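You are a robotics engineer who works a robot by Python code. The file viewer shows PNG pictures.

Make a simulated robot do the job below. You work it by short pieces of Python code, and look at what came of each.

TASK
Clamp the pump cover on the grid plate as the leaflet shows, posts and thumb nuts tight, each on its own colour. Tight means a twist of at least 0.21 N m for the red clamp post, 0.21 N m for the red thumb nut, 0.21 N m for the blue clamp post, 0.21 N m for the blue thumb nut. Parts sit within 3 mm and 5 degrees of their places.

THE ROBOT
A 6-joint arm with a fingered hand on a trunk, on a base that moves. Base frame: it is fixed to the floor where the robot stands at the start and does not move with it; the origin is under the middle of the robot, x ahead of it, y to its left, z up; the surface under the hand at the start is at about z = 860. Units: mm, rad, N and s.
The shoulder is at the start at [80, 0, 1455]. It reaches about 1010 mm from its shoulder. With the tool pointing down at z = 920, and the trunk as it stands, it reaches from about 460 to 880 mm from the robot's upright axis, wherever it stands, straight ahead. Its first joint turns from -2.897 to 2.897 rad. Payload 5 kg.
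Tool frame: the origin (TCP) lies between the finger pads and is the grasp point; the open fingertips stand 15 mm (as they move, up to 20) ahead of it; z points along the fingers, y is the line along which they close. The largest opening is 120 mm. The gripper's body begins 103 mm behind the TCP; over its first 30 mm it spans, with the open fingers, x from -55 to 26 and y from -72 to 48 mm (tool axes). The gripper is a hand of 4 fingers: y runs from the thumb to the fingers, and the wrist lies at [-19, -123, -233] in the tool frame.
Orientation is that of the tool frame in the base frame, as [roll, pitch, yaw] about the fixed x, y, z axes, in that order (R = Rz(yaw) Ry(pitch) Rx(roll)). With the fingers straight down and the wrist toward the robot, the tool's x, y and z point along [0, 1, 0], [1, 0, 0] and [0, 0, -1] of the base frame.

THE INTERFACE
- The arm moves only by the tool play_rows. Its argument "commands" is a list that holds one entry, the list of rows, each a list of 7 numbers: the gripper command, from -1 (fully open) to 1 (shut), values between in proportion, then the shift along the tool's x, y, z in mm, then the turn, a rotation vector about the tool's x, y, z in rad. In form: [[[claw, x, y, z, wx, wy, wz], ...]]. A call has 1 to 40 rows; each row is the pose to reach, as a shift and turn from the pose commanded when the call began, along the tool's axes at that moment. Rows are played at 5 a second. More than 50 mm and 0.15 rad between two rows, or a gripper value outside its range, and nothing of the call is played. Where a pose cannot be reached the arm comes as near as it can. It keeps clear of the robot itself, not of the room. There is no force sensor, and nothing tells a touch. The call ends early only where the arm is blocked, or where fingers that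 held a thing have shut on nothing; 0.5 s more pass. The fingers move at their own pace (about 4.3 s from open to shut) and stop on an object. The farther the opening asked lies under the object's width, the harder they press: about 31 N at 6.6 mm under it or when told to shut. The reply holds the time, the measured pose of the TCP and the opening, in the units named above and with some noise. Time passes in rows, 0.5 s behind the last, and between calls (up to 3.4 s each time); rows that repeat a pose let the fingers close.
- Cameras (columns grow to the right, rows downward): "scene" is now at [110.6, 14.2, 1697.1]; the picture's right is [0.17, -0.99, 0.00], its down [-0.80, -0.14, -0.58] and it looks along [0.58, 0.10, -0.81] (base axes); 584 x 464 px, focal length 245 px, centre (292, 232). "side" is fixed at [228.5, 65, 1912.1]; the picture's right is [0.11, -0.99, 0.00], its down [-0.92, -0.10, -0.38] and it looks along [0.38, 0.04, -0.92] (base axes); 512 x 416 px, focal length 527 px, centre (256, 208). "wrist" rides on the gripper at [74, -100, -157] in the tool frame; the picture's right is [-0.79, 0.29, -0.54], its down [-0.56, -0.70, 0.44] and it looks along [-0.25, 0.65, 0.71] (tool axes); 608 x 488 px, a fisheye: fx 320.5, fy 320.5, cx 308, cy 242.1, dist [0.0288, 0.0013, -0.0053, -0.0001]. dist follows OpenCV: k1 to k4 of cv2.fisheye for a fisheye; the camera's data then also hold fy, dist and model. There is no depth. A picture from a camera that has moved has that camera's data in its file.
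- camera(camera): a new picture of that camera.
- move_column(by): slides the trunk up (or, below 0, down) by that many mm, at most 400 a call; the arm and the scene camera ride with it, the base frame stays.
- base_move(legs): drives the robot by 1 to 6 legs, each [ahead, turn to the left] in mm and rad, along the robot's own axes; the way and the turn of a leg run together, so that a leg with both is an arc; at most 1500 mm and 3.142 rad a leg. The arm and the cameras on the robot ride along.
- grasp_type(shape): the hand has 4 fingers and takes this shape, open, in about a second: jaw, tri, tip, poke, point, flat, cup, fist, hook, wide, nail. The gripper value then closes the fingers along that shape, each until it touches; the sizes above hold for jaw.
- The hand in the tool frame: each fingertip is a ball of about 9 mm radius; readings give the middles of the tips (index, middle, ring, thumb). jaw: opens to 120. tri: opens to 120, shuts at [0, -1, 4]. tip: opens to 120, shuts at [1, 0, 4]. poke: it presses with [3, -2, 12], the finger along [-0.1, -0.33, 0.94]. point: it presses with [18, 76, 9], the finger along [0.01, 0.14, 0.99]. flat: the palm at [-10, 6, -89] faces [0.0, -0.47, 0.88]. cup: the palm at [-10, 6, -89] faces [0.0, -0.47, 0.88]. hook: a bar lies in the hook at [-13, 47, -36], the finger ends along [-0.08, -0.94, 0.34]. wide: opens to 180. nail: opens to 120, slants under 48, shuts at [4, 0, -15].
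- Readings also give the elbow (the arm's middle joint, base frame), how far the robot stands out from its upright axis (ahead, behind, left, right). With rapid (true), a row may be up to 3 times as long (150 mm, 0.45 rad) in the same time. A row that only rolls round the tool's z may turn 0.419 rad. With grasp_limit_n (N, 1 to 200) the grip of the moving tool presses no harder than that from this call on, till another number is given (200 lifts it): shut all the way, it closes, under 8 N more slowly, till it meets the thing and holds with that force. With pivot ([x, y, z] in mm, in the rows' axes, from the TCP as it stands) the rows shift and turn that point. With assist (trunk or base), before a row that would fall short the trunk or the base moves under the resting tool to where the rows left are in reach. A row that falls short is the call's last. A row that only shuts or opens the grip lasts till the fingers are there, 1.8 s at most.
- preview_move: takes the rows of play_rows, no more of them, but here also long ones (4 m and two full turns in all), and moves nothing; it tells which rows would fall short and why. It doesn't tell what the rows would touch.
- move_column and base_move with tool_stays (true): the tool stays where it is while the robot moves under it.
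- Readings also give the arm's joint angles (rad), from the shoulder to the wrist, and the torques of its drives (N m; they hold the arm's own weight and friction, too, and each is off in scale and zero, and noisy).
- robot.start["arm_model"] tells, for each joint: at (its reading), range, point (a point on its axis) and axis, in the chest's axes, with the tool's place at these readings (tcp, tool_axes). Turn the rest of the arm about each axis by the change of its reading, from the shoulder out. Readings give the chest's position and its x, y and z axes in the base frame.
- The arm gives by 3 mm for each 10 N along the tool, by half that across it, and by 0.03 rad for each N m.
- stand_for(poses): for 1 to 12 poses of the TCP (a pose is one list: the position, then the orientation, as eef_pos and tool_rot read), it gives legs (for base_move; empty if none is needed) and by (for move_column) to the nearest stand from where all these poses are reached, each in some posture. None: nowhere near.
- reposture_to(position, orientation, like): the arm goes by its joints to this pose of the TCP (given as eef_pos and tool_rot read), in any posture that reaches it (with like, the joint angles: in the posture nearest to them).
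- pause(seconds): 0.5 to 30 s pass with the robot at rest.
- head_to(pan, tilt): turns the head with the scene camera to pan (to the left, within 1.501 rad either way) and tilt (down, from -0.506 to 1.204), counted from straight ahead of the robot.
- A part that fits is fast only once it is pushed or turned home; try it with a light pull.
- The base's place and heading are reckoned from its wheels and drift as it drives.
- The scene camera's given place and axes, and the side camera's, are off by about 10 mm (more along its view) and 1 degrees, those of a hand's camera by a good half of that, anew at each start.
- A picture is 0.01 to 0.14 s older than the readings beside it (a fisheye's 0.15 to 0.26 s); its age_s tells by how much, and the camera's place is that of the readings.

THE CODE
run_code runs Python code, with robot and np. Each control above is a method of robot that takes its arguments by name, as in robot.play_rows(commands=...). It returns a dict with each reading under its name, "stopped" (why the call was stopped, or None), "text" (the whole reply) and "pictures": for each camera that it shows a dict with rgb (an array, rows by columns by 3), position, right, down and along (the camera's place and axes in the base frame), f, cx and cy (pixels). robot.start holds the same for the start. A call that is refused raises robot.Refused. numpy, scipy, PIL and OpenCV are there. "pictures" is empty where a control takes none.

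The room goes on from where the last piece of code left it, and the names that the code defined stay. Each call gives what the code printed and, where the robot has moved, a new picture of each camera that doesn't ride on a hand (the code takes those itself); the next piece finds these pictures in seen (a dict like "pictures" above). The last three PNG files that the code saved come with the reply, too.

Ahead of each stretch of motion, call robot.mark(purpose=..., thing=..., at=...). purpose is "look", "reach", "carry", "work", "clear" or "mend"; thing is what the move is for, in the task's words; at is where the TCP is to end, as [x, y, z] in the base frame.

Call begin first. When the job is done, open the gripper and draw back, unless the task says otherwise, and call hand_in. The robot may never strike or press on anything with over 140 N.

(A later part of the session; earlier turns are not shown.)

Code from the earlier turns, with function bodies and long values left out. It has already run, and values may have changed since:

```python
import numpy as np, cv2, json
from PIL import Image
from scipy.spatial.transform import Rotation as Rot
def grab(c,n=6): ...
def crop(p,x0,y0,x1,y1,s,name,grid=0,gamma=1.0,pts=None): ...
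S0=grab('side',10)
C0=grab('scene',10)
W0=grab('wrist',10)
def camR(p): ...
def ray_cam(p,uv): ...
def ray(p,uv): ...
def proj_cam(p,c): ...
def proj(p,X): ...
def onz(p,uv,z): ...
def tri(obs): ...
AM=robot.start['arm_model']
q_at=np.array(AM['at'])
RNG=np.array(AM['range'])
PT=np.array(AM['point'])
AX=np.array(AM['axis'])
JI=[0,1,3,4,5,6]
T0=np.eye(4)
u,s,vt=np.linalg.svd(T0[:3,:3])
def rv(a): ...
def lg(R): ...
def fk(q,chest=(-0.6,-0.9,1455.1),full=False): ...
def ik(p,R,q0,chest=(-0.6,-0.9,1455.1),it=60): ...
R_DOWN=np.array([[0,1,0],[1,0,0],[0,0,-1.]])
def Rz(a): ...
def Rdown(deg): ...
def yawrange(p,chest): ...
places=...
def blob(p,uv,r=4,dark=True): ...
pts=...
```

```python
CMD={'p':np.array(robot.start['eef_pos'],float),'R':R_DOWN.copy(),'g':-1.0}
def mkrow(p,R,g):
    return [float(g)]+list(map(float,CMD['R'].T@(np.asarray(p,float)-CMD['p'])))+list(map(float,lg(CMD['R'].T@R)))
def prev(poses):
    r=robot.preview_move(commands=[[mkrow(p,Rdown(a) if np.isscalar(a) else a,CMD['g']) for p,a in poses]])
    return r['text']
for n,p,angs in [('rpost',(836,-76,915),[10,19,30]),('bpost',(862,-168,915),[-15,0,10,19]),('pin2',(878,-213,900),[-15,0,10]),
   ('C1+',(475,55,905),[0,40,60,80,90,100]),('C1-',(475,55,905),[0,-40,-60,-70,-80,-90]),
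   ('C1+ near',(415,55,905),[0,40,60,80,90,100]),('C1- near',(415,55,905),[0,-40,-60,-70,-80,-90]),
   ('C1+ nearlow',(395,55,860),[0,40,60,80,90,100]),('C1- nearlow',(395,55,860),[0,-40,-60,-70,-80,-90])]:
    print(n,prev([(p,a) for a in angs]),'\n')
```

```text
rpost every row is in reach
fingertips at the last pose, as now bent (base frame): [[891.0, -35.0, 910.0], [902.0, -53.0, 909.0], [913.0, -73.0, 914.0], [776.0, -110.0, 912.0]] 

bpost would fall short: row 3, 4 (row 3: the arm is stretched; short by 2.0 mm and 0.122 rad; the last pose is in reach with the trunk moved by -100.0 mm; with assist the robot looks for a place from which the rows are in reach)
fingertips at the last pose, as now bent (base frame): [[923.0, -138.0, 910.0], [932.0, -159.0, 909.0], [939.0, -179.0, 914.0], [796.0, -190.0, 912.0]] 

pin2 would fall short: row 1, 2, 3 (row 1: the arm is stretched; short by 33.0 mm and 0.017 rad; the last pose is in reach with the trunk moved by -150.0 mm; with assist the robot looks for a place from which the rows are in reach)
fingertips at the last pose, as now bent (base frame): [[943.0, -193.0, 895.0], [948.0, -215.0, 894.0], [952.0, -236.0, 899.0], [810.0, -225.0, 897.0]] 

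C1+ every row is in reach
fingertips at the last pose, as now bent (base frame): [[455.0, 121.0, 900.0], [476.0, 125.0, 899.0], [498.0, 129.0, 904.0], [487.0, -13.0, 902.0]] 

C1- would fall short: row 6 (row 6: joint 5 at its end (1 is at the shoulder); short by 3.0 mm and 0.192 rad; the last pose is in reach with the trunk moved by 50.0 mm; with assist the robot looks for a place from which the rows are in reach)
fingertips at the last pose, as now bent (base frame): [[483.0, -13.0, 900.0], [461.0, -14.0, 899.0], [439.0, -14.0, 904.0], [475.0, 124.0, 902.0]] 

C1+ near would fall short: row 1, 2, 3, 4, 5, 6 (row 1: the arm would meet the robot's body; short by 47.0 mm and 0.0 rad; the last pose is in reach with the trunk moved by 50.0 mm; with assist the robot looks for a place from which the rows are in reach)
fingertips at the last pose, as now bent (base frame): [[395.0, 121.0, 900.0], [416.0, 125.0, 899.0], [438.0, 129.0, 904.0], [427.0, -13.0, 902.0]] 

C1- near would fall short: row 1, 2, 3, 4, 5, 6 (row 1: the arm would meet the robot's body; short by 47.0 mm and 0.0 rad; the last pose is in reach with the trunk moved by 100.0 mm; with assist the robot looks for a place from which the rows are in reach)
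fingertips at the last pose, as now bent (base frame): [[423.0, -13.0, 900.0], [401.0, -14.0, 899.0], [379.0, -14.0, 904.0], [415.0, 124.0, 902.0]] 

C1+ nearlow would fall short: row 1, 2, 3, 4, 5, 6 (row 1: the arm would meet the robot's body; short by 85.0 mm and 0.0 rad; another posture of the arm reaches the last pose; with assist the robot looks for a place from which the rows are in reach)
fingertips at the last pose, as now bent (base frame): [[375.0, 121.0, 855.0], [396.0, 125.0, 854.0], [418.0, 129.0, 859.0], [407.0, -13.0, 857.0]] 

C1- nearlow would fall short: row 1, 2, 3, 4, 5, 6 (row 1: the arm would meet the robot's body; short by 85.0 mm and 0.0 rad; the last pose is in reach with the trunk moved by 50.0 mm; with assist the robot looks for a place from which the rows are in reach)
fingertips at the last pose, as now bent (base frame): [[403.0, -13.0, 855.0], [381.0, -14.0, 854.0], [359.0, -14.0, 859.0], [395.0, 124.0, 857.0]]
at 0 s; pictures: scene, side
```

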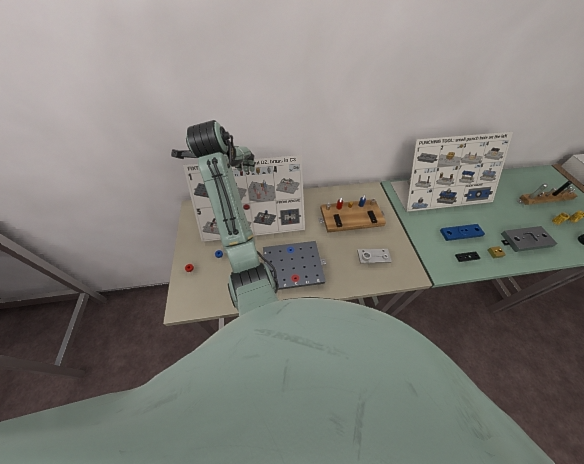

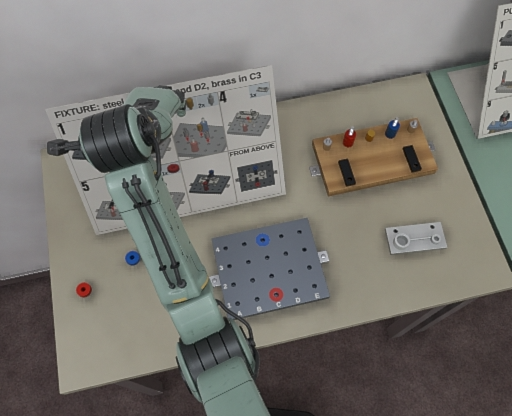

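```python
from scipy.optimize import least_squares
a=crop(S0,35,95,75,135,10,None,10); b=crop(S0,255,50,295,90,10,None,10); c=crop(C0,170,150,210,190,10,None,10); d=crop(C0,285,140,325,180,10,None,10)
e=crop(W0,85,85,125,125,10,None,10); f=crop(S0,80,215,120,255,10,None,10)
Image.fromarray(np.vstack([np.hstack([a,b,e]),np.hstack([c,d,f])])).save('a.png')
def hole_local(name,pitch=40.):
    i='ABCDE'.index(name[0]); j=int(name[1])
    return np.array([(j-2.5)*pitch,-(i-2)*pitch,0.])
HN=[c+str(j) for c in 'ABCDE' for j in (1,2,3,4)]
def homog_holes(p,known,r,skip=()):
    H,_=cv2.findHomography(np.array([hole_local(k)[:2] for k in known]),np.array(list(known.values()),float))
    out={}
    for h in HN:
        if h in skip: continue
        v=H@np.r_[hole_local(h)[:2],1]; out[h]=blob(p,v[:2]/v[2],r)
    return out
hS=homog_holes(S0,{'A4':(225,248),'E4':(299,231.3),'A1':(237,303),'E1':(314,285.5)},3.2)
hC=homog_holes(C0,{'A4':(269.4,252),'E4':(310.4,247.2),'B1':(283.7,279.3),'E1':(316.8,274.8)},2.2,skip=('A1','A2','A3'))
hW={k:blob(W0,v,4.3) for k,v in {'A4':(251.5,458.3),'B4':(278,458.6),'C4':(302.5,458.3),'D4':(325,457.3),'E4':(345.3,456)}.items()}
pts['leafTR']=[(S0,(271.5,65)),(C0,(302,156))]
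pts['leafBR']=[(S0,(285.5,194.3)),(C0,(304.5,229.3))]
pts['leafTL']=pts['leafTL']
def adj(p,x):
    q=dict(p); R=rv(x[3:6])@camR(p); q['position']=p['position']+x[:3]; q['right'],q['down'],q['along']=R.T; return q
free=[k for k in pts if k not in('A4','C4','E4')]
def res0(x):
    cams={id(S0):adj(S0,x[0:6]),id(C0):adj(C0,x[6:12]),id(W0):adj(W0,x[12:18])}
    pl=x[18:22]; r=[]
    for p,hs in((S0,hS),(C0,hC),(W0,hW)):
        X=np.array([pl[:3]+Rz(pl[3])@hole_local(h) for h in hs]); r+=list((proj(cams[id(p)],X)-np.array(list(hs.values()))).ravel()/0.3)
    for i,k in enumerate(free):
        X=x[22+3*i:25+3*i]
        for p,uv in pts[k]: r+=list((proj(cams[id(p)],X)[0]-uv)/0.7)
        if k=='rackNLb': r.append((X[2]-860)/3)
    i1,i2=free.index('rackNL'),free.index('rackNR'); r.append((x[24+3*i1]-x[24+3*i2])/0.3)
    i1,i2=free.index('bnut'),free.index('rnut'); r.append((x[24+3*i1]-x[24+3*i2])/0.3); r.append((x[24+3*i1]-872)/4)
    r+=list(x[0:3]/8)+list(x[3:6]/0.012)+list(x[6:9]/8)+list(x[9:12]/0.012)+list(x[12:15]/4)+list(x[15:18]/0.007)
    return np.array(r)
x0=np.r_[np.zeros(18),531,70,875,0.33,np.concatenate([tri(pts[k])[0] for k in free])]
sol=least_squares(res0,x0,loss='soft_l1',x_scale='jac'); x=sol.x
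print(x[:18].reshape(3,6)*[1,1,1,57.3,57.3,57.3],x[18:22],np.sqrt(np.mean(sol.fun**2)))
for i,k in enumerate(free): print(k,x[22+3*i:25+3*i])
xS,xC=x[0:6].copy(),x[6:12].copy()
Sa=adj(S0,xS)
for n,uv in [('pin1',(326.5,146.5)),('rpost',(347.7,142.3)),('brass',(368.7,138)),('bpost',(390,133.6)),('pin2',(410.7,129))]: print(n,onz(Sa,uv,886))
```

```text
[[-3.63 -0.13 10.27  0.3  -0.29 -0.24]
 [-6.7  -0.51 -8.31 -1.04  0.08  0.27]
 [ 2.49  0.16  3.04 -0.19  0.08  0.11]] [537.05  75.04 875.49   0.33] 0.3804201971515354
cvh1 [ 645.42 -185.5   867.86]
cvh2 [ 661.85 -263.21  868.4 ]
rackNL [714.71 -36.84 883.75]
rackNR [ 796.79 -275.38  883.72]
rackNLb [716.64 -38.9  859.4 ]
sh1 [745.81 -80.41 892.55]
sh2 [ 795.   -223.29  892.66]
bnut [529.9  361.87 870.37]
rnut [453.14 448.13 870.36]
leafTL [ 717.05  500.57 1119.54]
leafBL [574.81 450.76 863.11]
bposttop [ 867.88 -167.07  952.73]
leafTR [ 860.97  103.82 1109.8 ]
leafBR [706.52  54.02 867.35]
pin1 [824.63 -27.96 886.  ]
rpost [840.16 -74.91 886.  ]
brass [ 856.01 -121.73  886.  ]
bpost [ 872.3  -169.54  886.  ]
pin2 [ 889.11 -216.34  886.  ]
at 0 s; pictures: a.png
```

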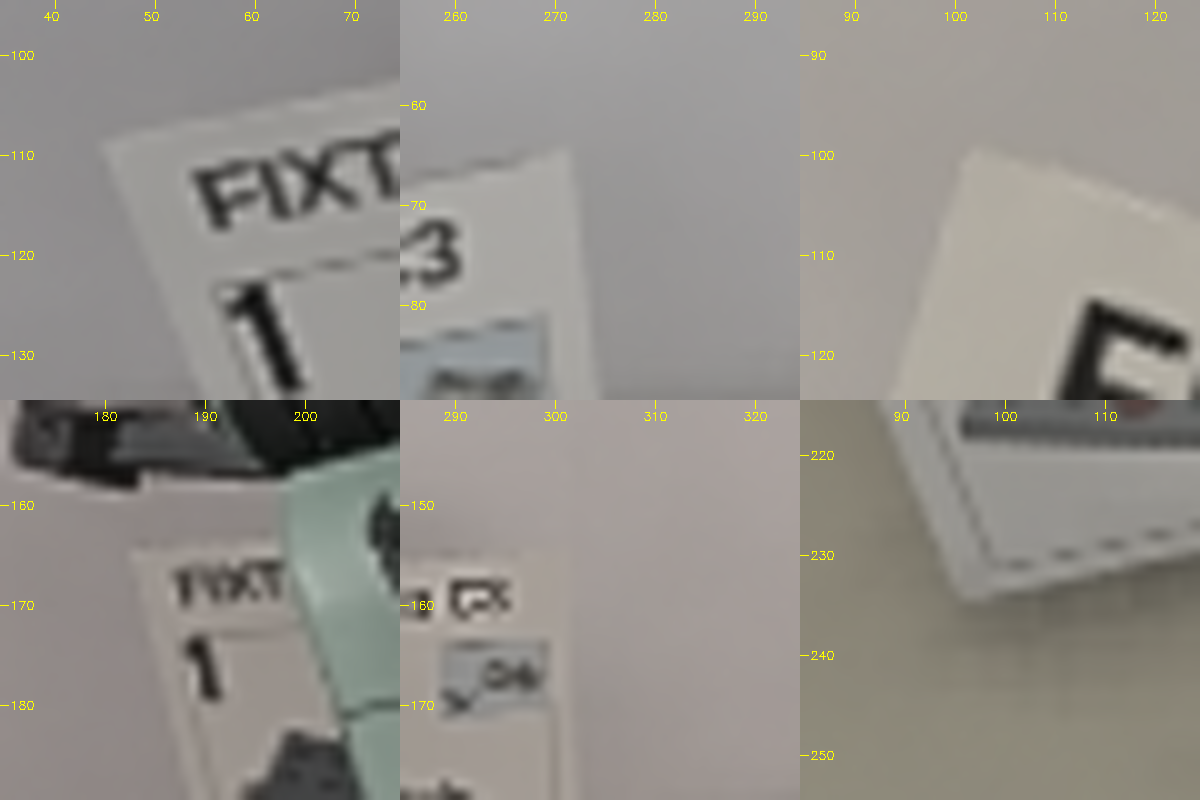

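```python
LOG=[]; VIEWS={}
def g_of(w,wmax=120.): return float(np.clip(1-2*w/wmax,-1,1))
def Rof(r): return Rot.from_euler('xyz',r['tool_rot']).as_matrix()
def heading(R): return np.degrees(np.arctan2(R[1,1],R[0,1]))
LAST={'r':robot.start}
def note(r,show=True):
    LAST['r']=r
    LOG.append({**{k:v for k,v in r.items() if k not in('pictures',)},'cmd_p':CMD['p'].copy(),'cmd_R':CMD['R'].copy(),'g':CMD['g']})
    if show:
        R=Rof(r); e=lg(R@CMD['R'].T)
        print(f"t={r['t']} pos={np.array(r['eef_pos'])} err={np.array(r['eef_pos'])-CMD['p']} head={heading(R):.1f} rerr(mrad)={e*1000} gap={r['finger_gap']} tau={np.array(r['joint torques'])[JI]} chest={r['chest position']} stop={r['stopped']}")
    return r
def play(poses,show=True,**kw):
    r=None
    for i in range(0,len(poses),40):
        ch=poses[i:i+40]
        r=robot.play_rows(commands=[[mkrow(*q) for q in ch]],**kw)
        CMD['p'],CMD['R'],CMD['g']=np.array(ch[-1][0],float),ch[-1][1].copy(),ch[-1][2]
        note(r,show)
        if r['stopped'] or 'short' in r['text'] or 'blocked' in r['text']:
            print('!!',r['text']); break
    return r
def path(wps,v=42.,w=0.135,blend=25.,start=None):
    """wps: (p, heading or R, g); smooth rows through them, corners rounded"""
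    st=start or (CMD['p'],CMD['R'],CMD['g'])
    P=[np.array(st[0],float)];RR=[st[1]];G=[st[2]];T=[0.]
    for wp in wps:
        p,a,g=wp[:3]; vv=wp[3] if len(wp)>3 else v
        p=P[-1] if p is None else np.array(p,float); R=RR[-1] if a is None else (Rdown(a) if np.isscalar(a) else a); g=G[-1] if g is None else g
        T.append(T[-1]+max(np.linalg.norm(p-P[-1])/vv,np.linalg.norm(lg(R@RR[-1].T))/w,1e-3)); P.append(p);RR.append(R);G.append(g)
    def at(t):
        t=np.clip(t,0,T[-1]); i=min(max(np.searchsorted(T,t)-1,0),len(T)-2); s=(t-T[i])/(T[i+1]-T[i])
        return P[i]+s*(P[i+1]-P[i]),rv(s*lg(RR[i+1]@RR[i].T))@RR[i],G[i]+s*(G[i+1]-G[i])
    L=T[-1]; ta=min(1.5,L); n=int(np.ceil(L+ta)); out=[]
    for k in range(1,n+1):
        u=k/n*(L+ta)
        t=u*u/(2*ta) if u<ta else (L-(L+ta-u)**2/(2*ta) if u>L else u-ta/2)
        out.append(at(t))
    return out
def check(poses):
    t=robot.preview_move(commands=[[mkrow(*q) for q in poses[:40]]])['text']
    if not t.startswith('every row'): print('PREVIEW',t); return False
    return True
def go(wps,show=True,v=42.,w=0.135,**kw):
    ps=path(wps,v,w)
    if 'assist' not in kw and not check(ps): raise RuntimeError('not in reach')
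    return play(ps,show,**kw)
def view(name,n=5):
    robot.camera(camera='wrist')
    p=grab('wrist',n); p['r']=LOG[-1] if LOG else None; VIEWS[name]=p; return p
def show(p,name='w.png',s=2,pts=None): crop(p,0,0,p['rgb'].shape[1],p['rgb'].shape[0],s,name,40,pts=pts)
W0['r']={**{k:v for k,v in robot.start.items() if k!='pictures'},'cmd_p':CMD['p'].copy(),'cmd_R':CMD['R'].copy(),'g':-1}; VIEWS['v0']=W0
robot.mark(purpose='reach',thing='red clamp post',at=[840,-75,915])
r=note(robot.grasp_type(shape='tri')); print(r['text'])
r=go([((625,45,1050),10,g_of(80))]); print(r['text'])
p=view('v1'); show(p)
print({k:v for k,v in p.items() if k not in('rgb','r')})
```

```text
t=0.9 pos=[ 652.8  291.3 1140.5] err=[-0.1  0.   0.1] head=0.1 rerr(mrad)=[ 0.   -0.59  1.2 ] gap=118.5 tau=[-0.62 18.05  9.89  0.03  1.64 -0.09] chest=[-0.6, -0.8, 1455.1] stop=None
t: 0.9
eef_pos: [652.8, 291.3, 1140.5]
tool_rot: [3.141, 0.0, 1.572]
finger_gap: 118.5
shape: tri
fingertips: [[10.4, 69.0, 4.0], [-12.0, 68.9, 4.6], [-32.9, -8.4, -62.8], [-0.5, -70.4, 2.0]]
joint angles: [-0.545, 0.623, 0.0, 1.784, -0.326, -1.82, 0.367]
joint torques: [-0.62, 18.05, 0.92, 9.89, 0.03, 1.64, -0.09]
elbow: [310.6, 136.6, 1144.7]
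trunk travel left (down, up): [-734.0, 106.0]
robot x, y, heading: [3.5, -1.6, -0.001]
stands out: [744.0, 296.0, 382.0, 338.0]
chest position: [-0.6, -0.8, 1455.1]
chest axes: [[1.0, 0.0, 0.0], [0.0, 1.0, -0.0001], [0.0, 0.0001, 1.0]]
head pan, tilt: [0.173, 0.946]
t=3.0 pos=[ 625.1   45.8 1051.7] err=[0.1 0.8 1.7] head=10.3 rerr(mrad)=[ 2.07 -0.23  4.67] gap=70.6 tau=[-1.29 12.75 10.31  0.54  1.71 -0.08] chest=[-0.5, -0.7, 1455.1] stop=None
t: 3.0
eef_pos: [625.1, 45.8, 1051.7]
tool_rot: [3.141, -0.002, 1.75]
finger_gap: 70.6
shape: tri
fingertips: [[10.8, 44.3, 5.1], [-11.9, 45.3, 4.9], [-33.4, -7.5, -66.7], [-0.2, -40.1, 3.1]]
joint angles: [-0.009, 0.295, 0.0, 2.042, 0.106, -1.698, -0.122]
joint torques: [-1.29, 12.75, 0.96, 10.31, 0.54, 1.71, -0.08]
elbow: [235.6, 1.6, 1074.2]
joints allow a turn about the tool's z of: [1.222, -1.047]
trunk travel left (down, up): [-734.0, 106.0]
robot x, y, heading: [3.5, -1.6, -0.001]
stands out: [711.0, 296.0, 338.0, 338.0]
chest position: [-0.5, -0.7, 1455.1]
chest axes: [[1.0, 0.0001, -0.0002], [-0.0001, 1.0, -0.0002], [0.0002, 0.0002, 1.0]]
head pan, tilt: [0.173, 0.946]
{'position': array([ 514.4,   99.5, 1209.2]), 'right': array([ 0.43, -0.73,  0.54]), 'down': array([-0.59, -0.68, -0.44]), 'along': array([ 0.69, -0.13, -0.72]), 'f': 320.5, 'cx': 308.0, 'cy': 242.1, 'fy': 320.5, 'dist': array([ 0.03,  0.  , -0.01, -0.  ]), 'model': 'fisheye', 'age_s': 0.199, 'read': {'stopped': None, 'taken': ''}}
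at 3 s; pictures: scene, side, w.png
```

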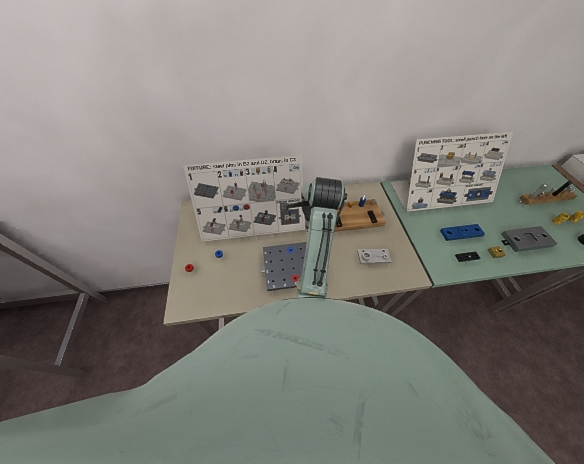

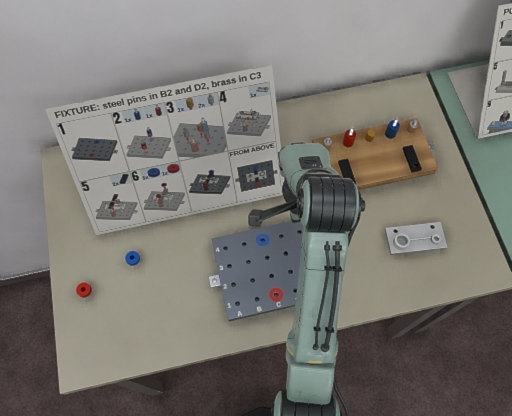

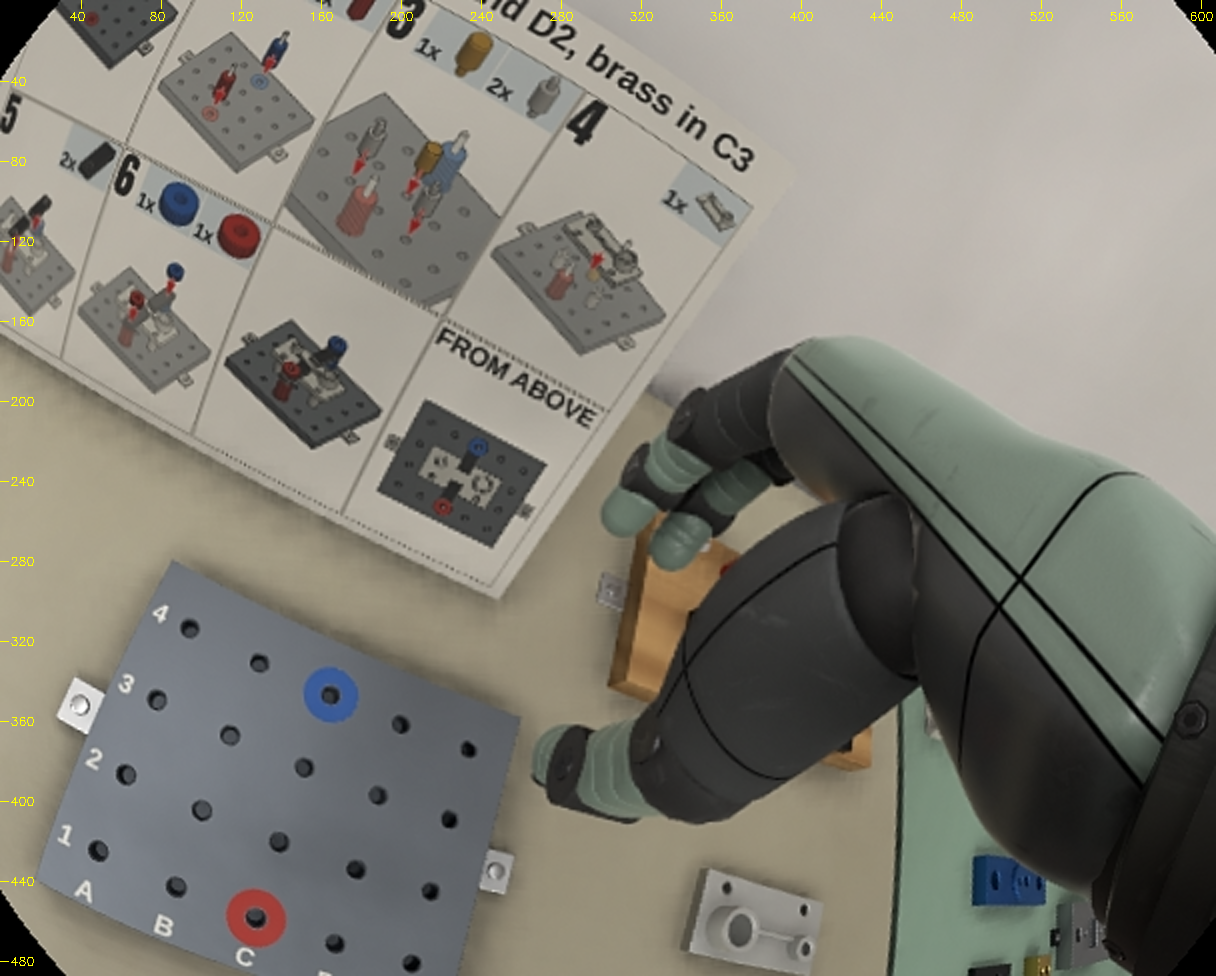

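```python
np.set_printoptions(precision=2,suppress=True,linewidth=200)
for i in range(4):
    r=robot.camera(camera='wrist'); q=r['pictures']['wrist']; print(q['position'],q['right']*1000,q['along']*1000,q['age_s'],r['text'])
old=VIEWS['v1']; p=view('v1',8)
kn={'A4':(94.5,314),'E4':(234,374),'A1':(49,425),'D1':(167,471.5)}
print([blob(p,v,7)-blob(old,v,7) for v in kn.values()])
crop(p,100,140,300,290,6,'a.png',20)
crop(p,130,0,390,180,5,'b.png',20)
crop(p,20,280,270,488,5,'c.png',20)
```

```text
[ 514.4   99.5 1209.2] [ 425.6 -726.3  539.9] [ 686.5 -129.6 -715.4] 0.199 taken
[ 514.4   99.5 1209.2] [ 425.6 -726.3  539.9] [ 686.5 -129.6 -715.4] 0.199 taken
[ 514.4   99.5 1209.2] [ 425.6 -726.3  539.9] [ 686.5 -129.6 -715.4] 0.199 taken
[ 514.4   99.5 1209.2] [ 425.6 -726.3  539.9] [ 686.5 -129.6 -715.4] 0.199 taken
[array([-0.  , -0.01]), array([-0., -0.]), array([-0.01,  0.  ]), array([0.  , 0.01])]
at 3 s; pictures: a.png, b.png, c.png
```

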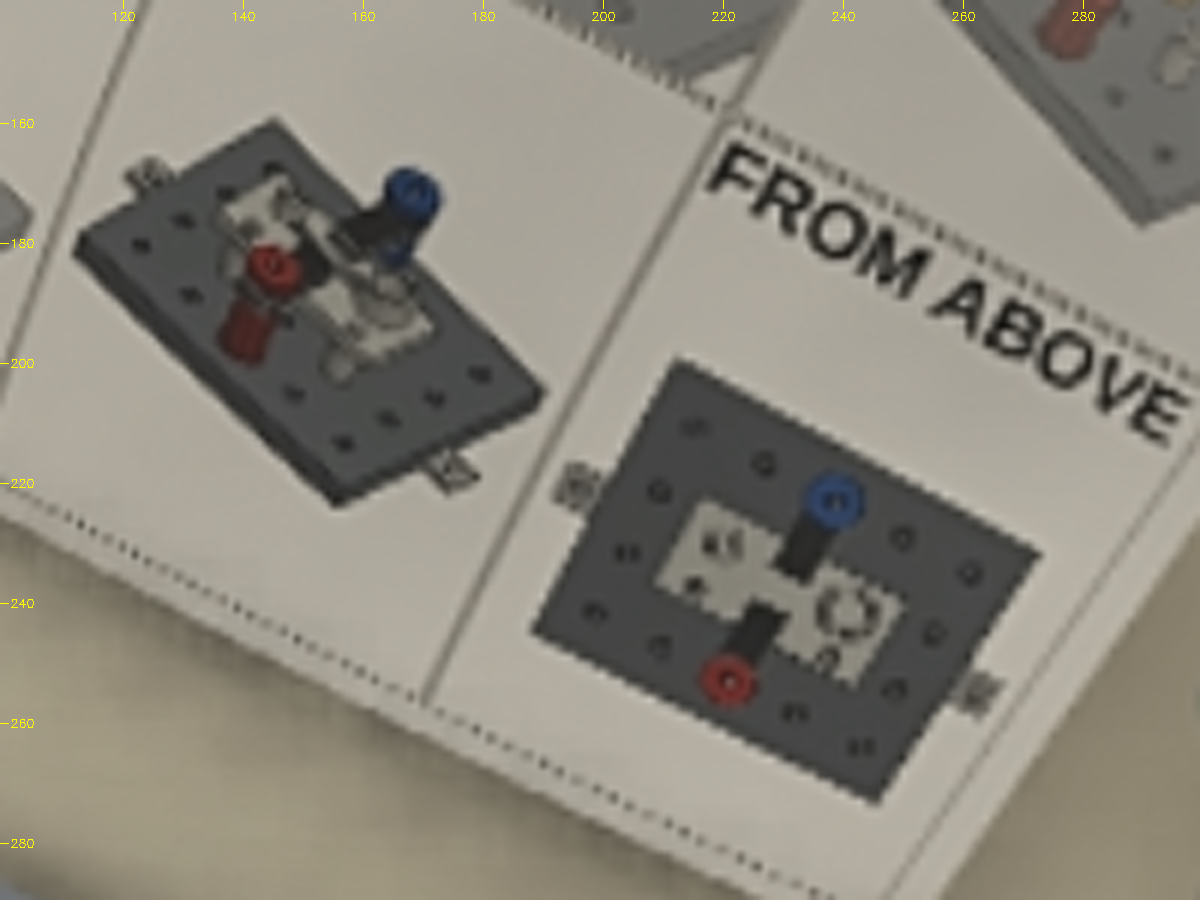

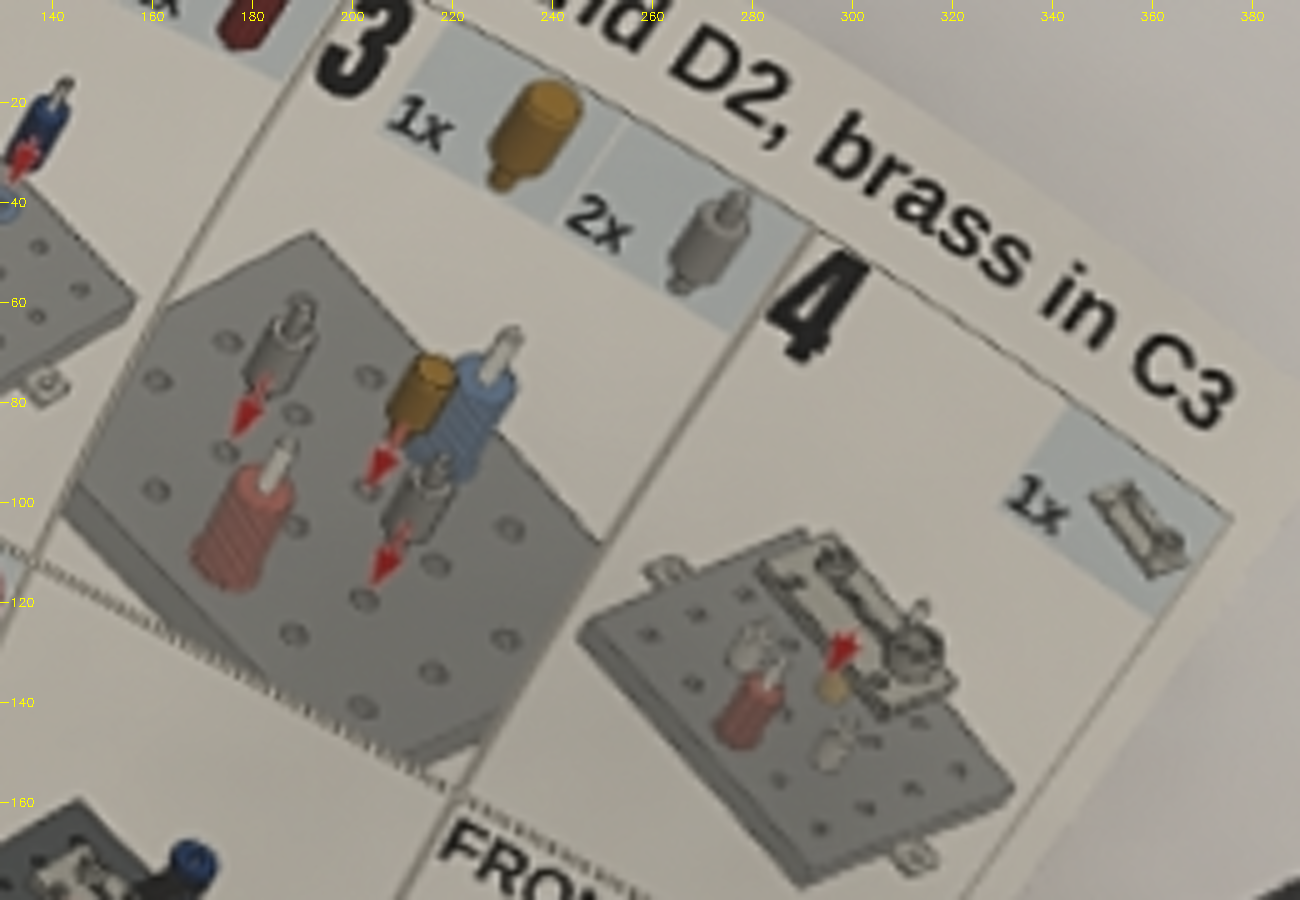

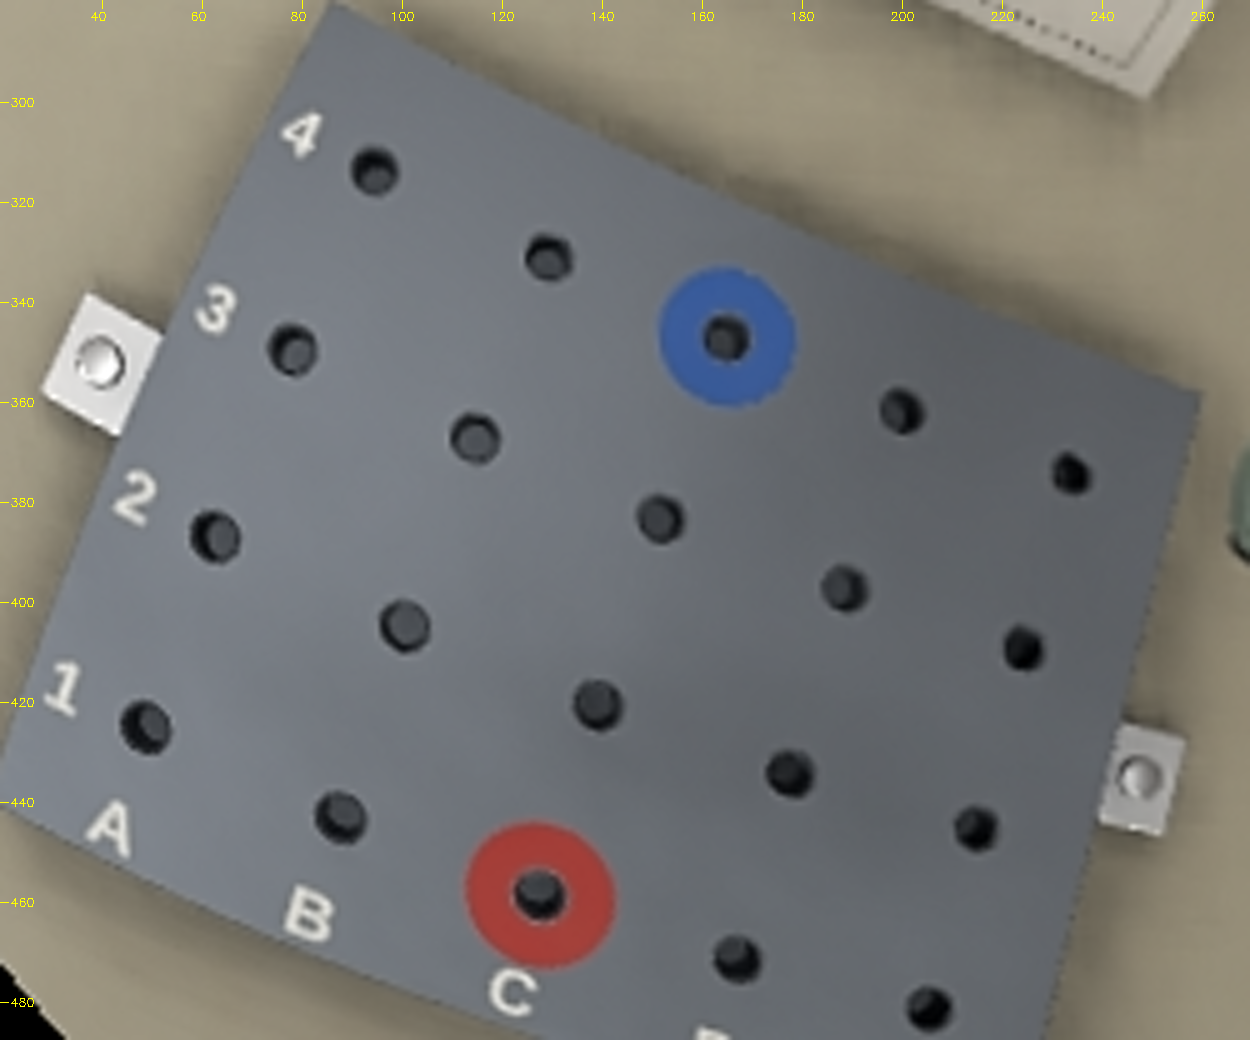

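```python
from scipy.ndimage import map_coordinates, gaussian_filter1d
def view(name,n=4,wait=0.5):
    if wait: note(robot.pause(seconds=wait))
    p=grab('wrist',n); p['r']=LOG[-1]; VIEWS[name]=p; return p
old=VIEWS['v1']; p=view('v1')
print([blob(p,v,7)-blob(old,v,7) for v in kn.values()], LOG[-1]['fingertips'])
def cam_in_tool(p):
    R=Rof(p['r']); return R.T@(p['position']-np.array(p['r']['eef_pos'])), R.T@camR(p)
for q in (W0,old,p): t,R=cam_in_tool(q); print(t,lg(R)*1000)
def samp(p,uv):
    return np.stack([map_coordinates(p['rgb'][:,:,c],[uv[...,1],uv[...,0]],order=1,mode='nearest') for c in range(3)],-1)
def circle_edges(p,C,rad,span=2.5,n=40,mode='dark',angs=None):
    """edge points of a level circle; radial search in the circle's plane"""
    out=[]; rs=np.linspace(rad-span,rad+span,41)
    for a in (np.linspace(0,2*np.pi,n,endpoint=False) if angs is None else angs):
        X=np.array(C)+np.outer(rs,[np.cos(a),np.sin(a),0]); uv=proj(p,X)
        if uv.min()<1 or uv[:,0].max()>p['rgb'].shape[1]-2 or uv[:,1].max()>p['rgb'].shape[0]-2: continue
        v=samp(p,uv); d=np.gradient(gaussian_filter1d(v,2,axis=0,mode='nearest'),axis=0)
        g={'dark':d.mean(1),'light':-d.mean(1),'any':np.linalg.norm(d,axis=1)}[mode]
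        i=np.argmax(g)
        if i<3 or i>37 or g[i]<=0: continue
        lo=i
        while lo>0 and g[lo-1]>0.5*g[i]: lo-=1
        hi=i
        while hi<40 and g[hi+1]>0.5*g[i]: hi+=1
        w=g[lo:hi+1]-0.5*g[i]; rr=(w*rs[lo:hi+1]).sum()/w.sum()
        out.append((C[0]+rr*np.cos(a),C[1]+rr*np.sin(a),g[i]))
    return np.array(out)
def fit_circle(p,C,rad,span=2.5,mode='dark',fixr=False,angs=None,it=3):
    C=np.array(C,float); r=rad
    for k in range(it):
        E=circle_edges(p,C,rad if fixr else r,span,mode=mode,angs=angs)
        if len(E)<10: return None
        f=lambda x:np.r_[np.hypot(E[:,0]-x[0],E[:,1]-x[1])-x[2],(x[2]-rad)*(30 if fixr else 0.01)]
        s=least_squares(f,[C[0],C[1],r],loss='soft_l1',f_scale=0.15); C[:2]=s.x[:2]; r=s.x[2]
    return dict(C=C,r=r,rms=float(np.sqrt(np.mean(s.fun[:-1]**2))),n=len(E),uv=proj(p,C)[0])
PL=np.array([537.05,75.04,875.5,x[21]])
def hole(h): return PL[:3]+Rz(PL[3])@hole_local(h)
d=np.mean([onz(p,v,PL[2])-hole(k) for k,v in kn.items()],0); print(d)
for h in HN:
    f=fit_circle(p,hole(h)+d,5.0)
    if f: print(h,f['C']-hole(h),round(f['r'],2),round(f['rms'],2),f['n'])
```

```text
t=3.6 pos=[ 625.1   45.7 1051.9] err=[0.1 0.7 1.9] head=10.2 rerr(mrad)=[ 2.07 -0.23  3.67] gap=81.0 tau=[-0.63 13.17 10.53  0.59  1.65 -0.02] chest=[-0.7, -0.9, 1455.1] stop=None
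[array([-0.33, -0.2 ]), array([-0.08, -0.3 ]), array([-0.27, -0.13]), array([-0.36, -0.21])] [[10.6, 48.7, 5.0], [-12.4, 48.8, 5.0], [-32.7, -8.7, -66.4], [-0.4, -50.2, 4.1]]
[  72.62 -100.22 -157.76] [-607.12  839.53 2453.85]
[  72.89  -99.26 -157.41] [-606.64  837.34 2453.43]
[  73.06  -99.18 -157.31] [-607.41  836.94 2452.93]
[-1.5   0.74  0.  ]
A1 [-0.14  0.41  0.  ] 4.93 0.13 40
A2 [-0.75  0.08  0.  ] 4.92 0.11 40
A3 [-1.41 -0.29  0.  ] 4.9 0.14 40
A4 [-1.99 -0.45  0.  ] 4.75 0.09 40
B1 [-0.43  1.03  0.  ] 4.88 0.12 40
B2 [-1.    0.72  0.  ] 5.0 0.09 40
B3 [-1.75  0.38  0.  ] 4.94 0.18 40
B4 [-2.44  0.23  0.  ] 4.73 0.16 40
C1 [-0.87  1.82  0.  ] 4.67 0.17 40
C2 [-1.53  1.51  0.  ] 4.84 0.09 40
C3 [-2.35  1.18  0.  ] 4.82 0.17 40
C4 [-2.62  0.69  0.  ] 4.65 0.22 40
D1 [-1.47  2.64  0.  ] 4.63 0.17 40
D2 [-2.02  2.06  0.  ] 4.6 0.24 40
D3 [-2.74  2.    0.  ] 4.65 0.18 40
D4 [-3.25  1.4   0.  ] 4.56 0.28 40
E1 [-1.78  3.28  0.  ] 4.54 0.12 30
E2 [-2.33  2.83  0.  ] 4.43 0.14 40
E3 [-3.11  2.21  0.  ] 4.44 0.15 40
E4 [-3.33  1.89  0.  ] 4.28 0.2 40
at 4 s; pictures: scene, side
```

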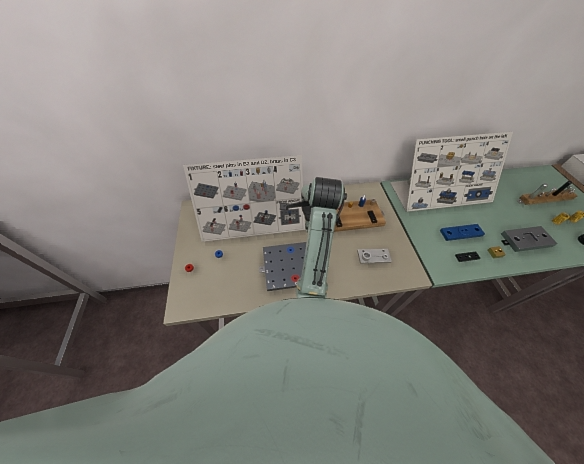

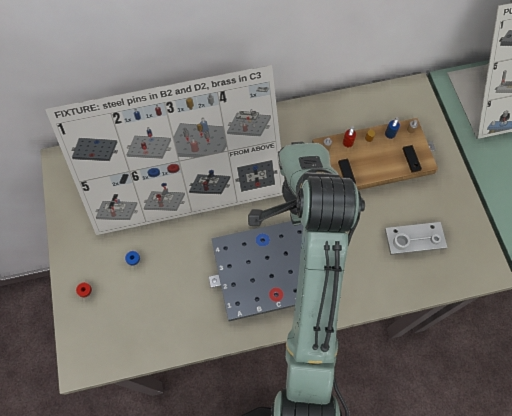

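```python
r=go([((838,-75,985),19,g_of(50))])
p=view('v2'); print(LOG[-1]['fingertips']); t,R=cam_in_tool(p); print(t,lg(R)*1000)
def tips_w(p): return np.array(p['r']['eef_pos'])+np.array(p['r']['fingertips'])@Rof(p['r']).T
show(p,pts=proj(p,tips_w(p)))
crop(p,180,220,400,420,6,'c.png',10)
```

```text
t=5.7 pos=[838.7 -74.6 983.6] err=[ 0.7  0.4 -1.4] head=19.0 rerr(mrad)=[ 2.58  7.86 -0.39] gap=50.8 tau=[-1.2  22.28 12.11  1.03  1.49 -0.04] chest=[-0.7, -0.9, 1455.1] stop=None
t=6.2 pos=[838.8 -74.4 983.3] err=[ 0.8  0.6 -1.7] head=18.9 rerr(mrad)=[ 2.29  5.64 -2.4 ] gap=50.8 tau=[-0.73 21.78 12.35  1.12  1.4  -0.03] chest=[-0.6, -1.1, 1455.1] stop=None
[[11.0, 33.4, 4.9], [-10.9, 34.9, 3.5], [-33.8, -8.2, -65.1], [0.1, -34.5, 2.2]]
[  72.66 -100.5  -157.95] [-612.55  841.04 2453.82]
at 6 s; pictures: scene, side, w.png, c.png
```

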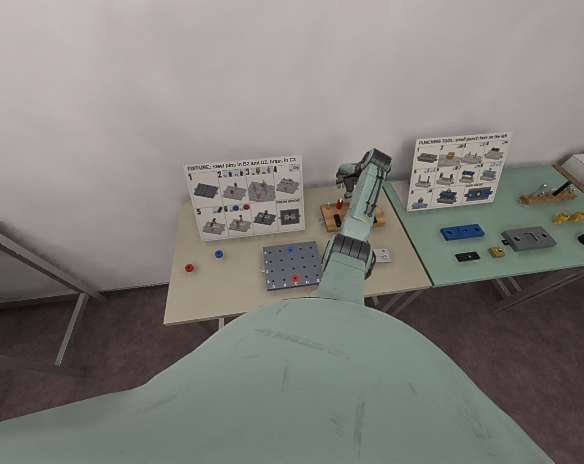

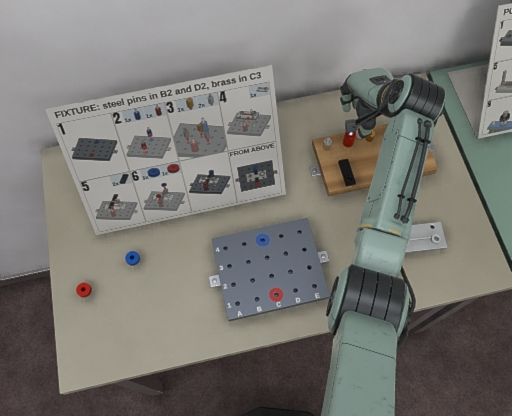

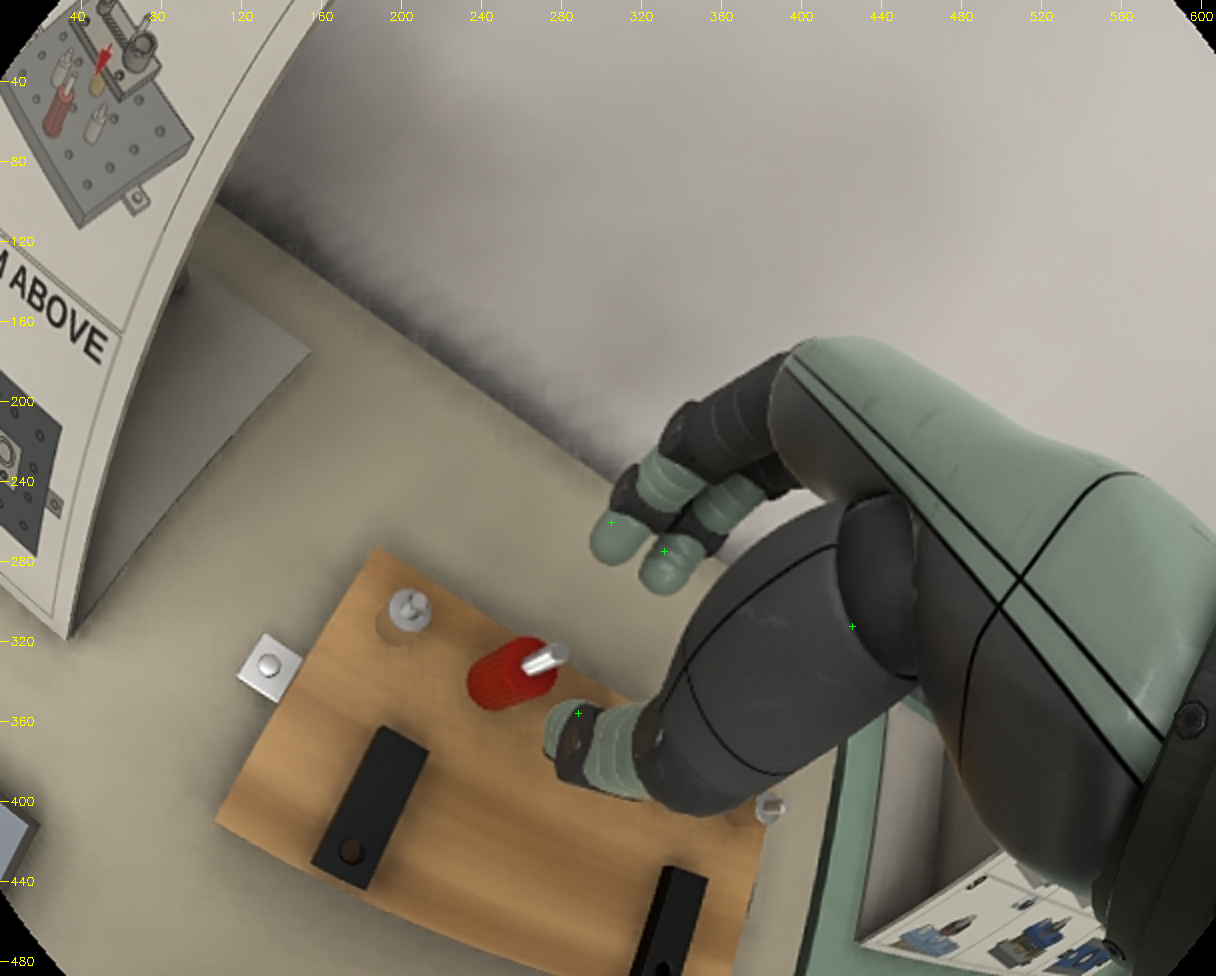

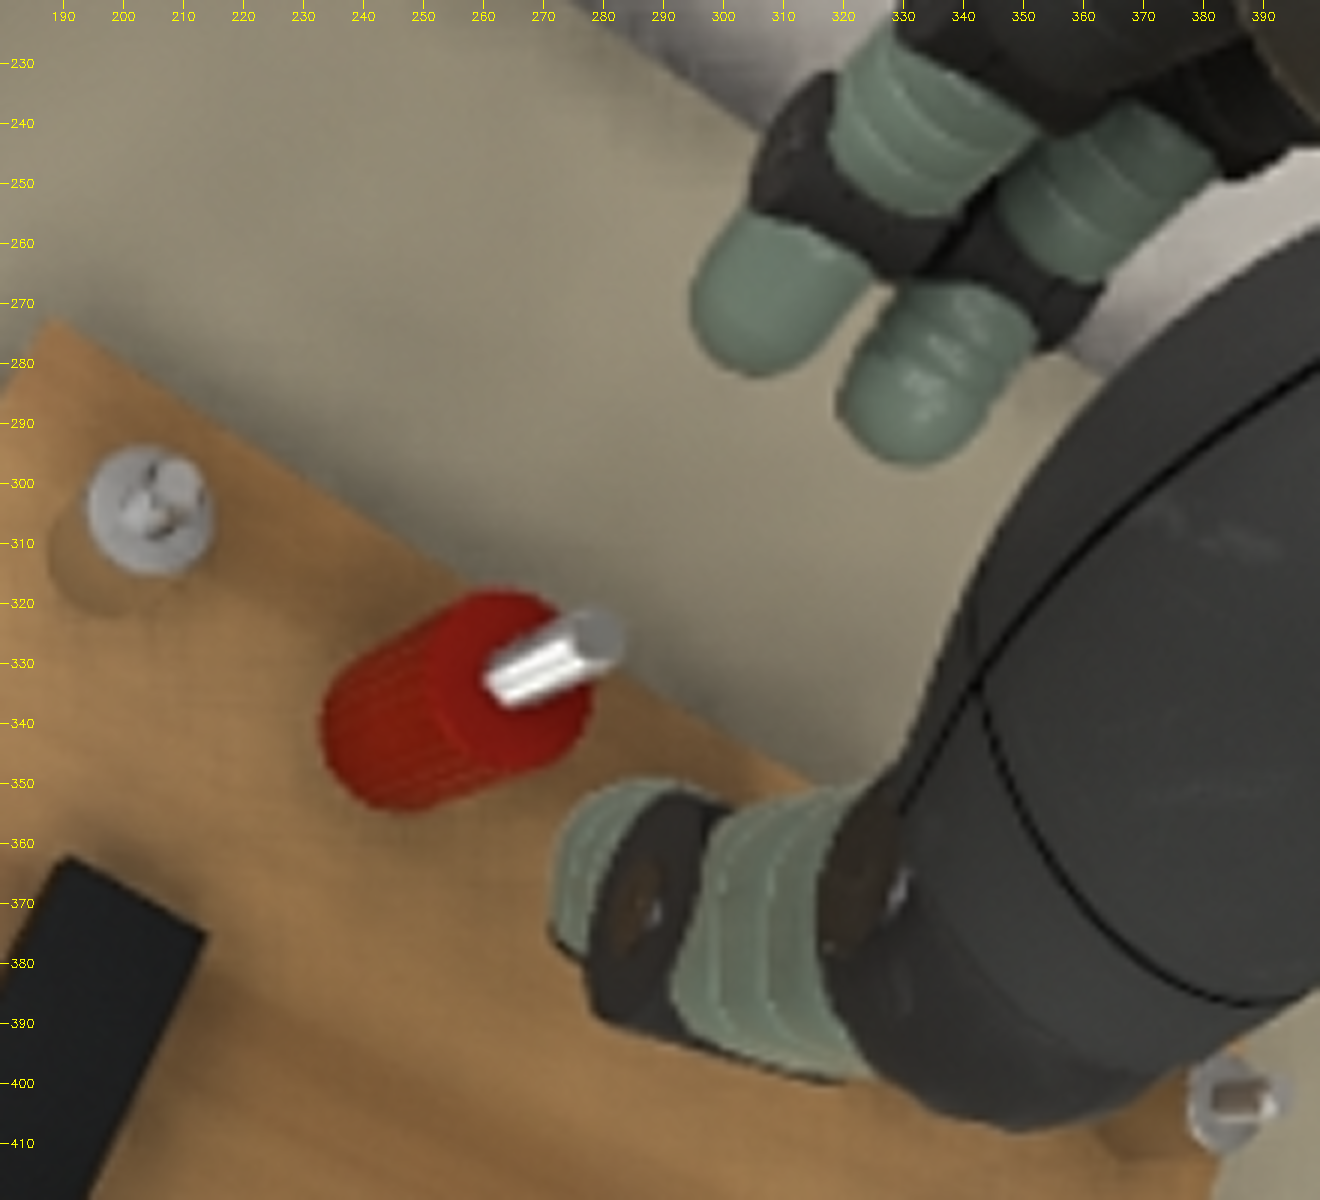

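```python
def tiles(lst,name,half=15,s=10,cols=4,gamma=1.0):
    T=[]
    for it in lst:
        p,(u,v)=it[:2]; H,W=p['rgb'].shape[:2]
        x0=int(np.clip(round(u)-half,0,W-2*half)); y0=int(np.clip(round(v)-half,0,H-2*half))
        T.append(crop(p,x0,y0,x0+2*half,y0+2*half,s,None,5 if s>=8 else 10,gamma,pts=[(u,v)] if len(it)<3 else it[2]))
    while len(T)%cols: T.append(np.zeros_like(T[0]))
    Image.fromarray(np.vstack([np.hstack(T[i:i+cols]) for i in range(0,len(T),cols)])).save(name)
v1,v2=VIEWS['v1'],VIEWS['v2']
tiles([(v2,(188.5,272.5)),(v2,(107.5,410)),(v2,(135,332)),(v2,(175.5,425)),(v2,(19,412)),(v2,(331,484)),(v1,(315,338)),(v1,(305,295)),(v1,(363,444)),(v1,(402,454.5)),(v1,(435,383)),(v1,(260,358))],'a.png')
tiles([(v2,(306.3,270.5)),(v2,(331.5,284.8)),(v2,(287,365)),(v1,(313,255)),(v1,(337,271)),(v1,(278,392)),(W0,(326,236)),(W0,(347,252)),(W0,(270,420))],'b.png',half=22,s=9,cols=3)
```

```text
at 6 s; pictures: a.png, b.png
```

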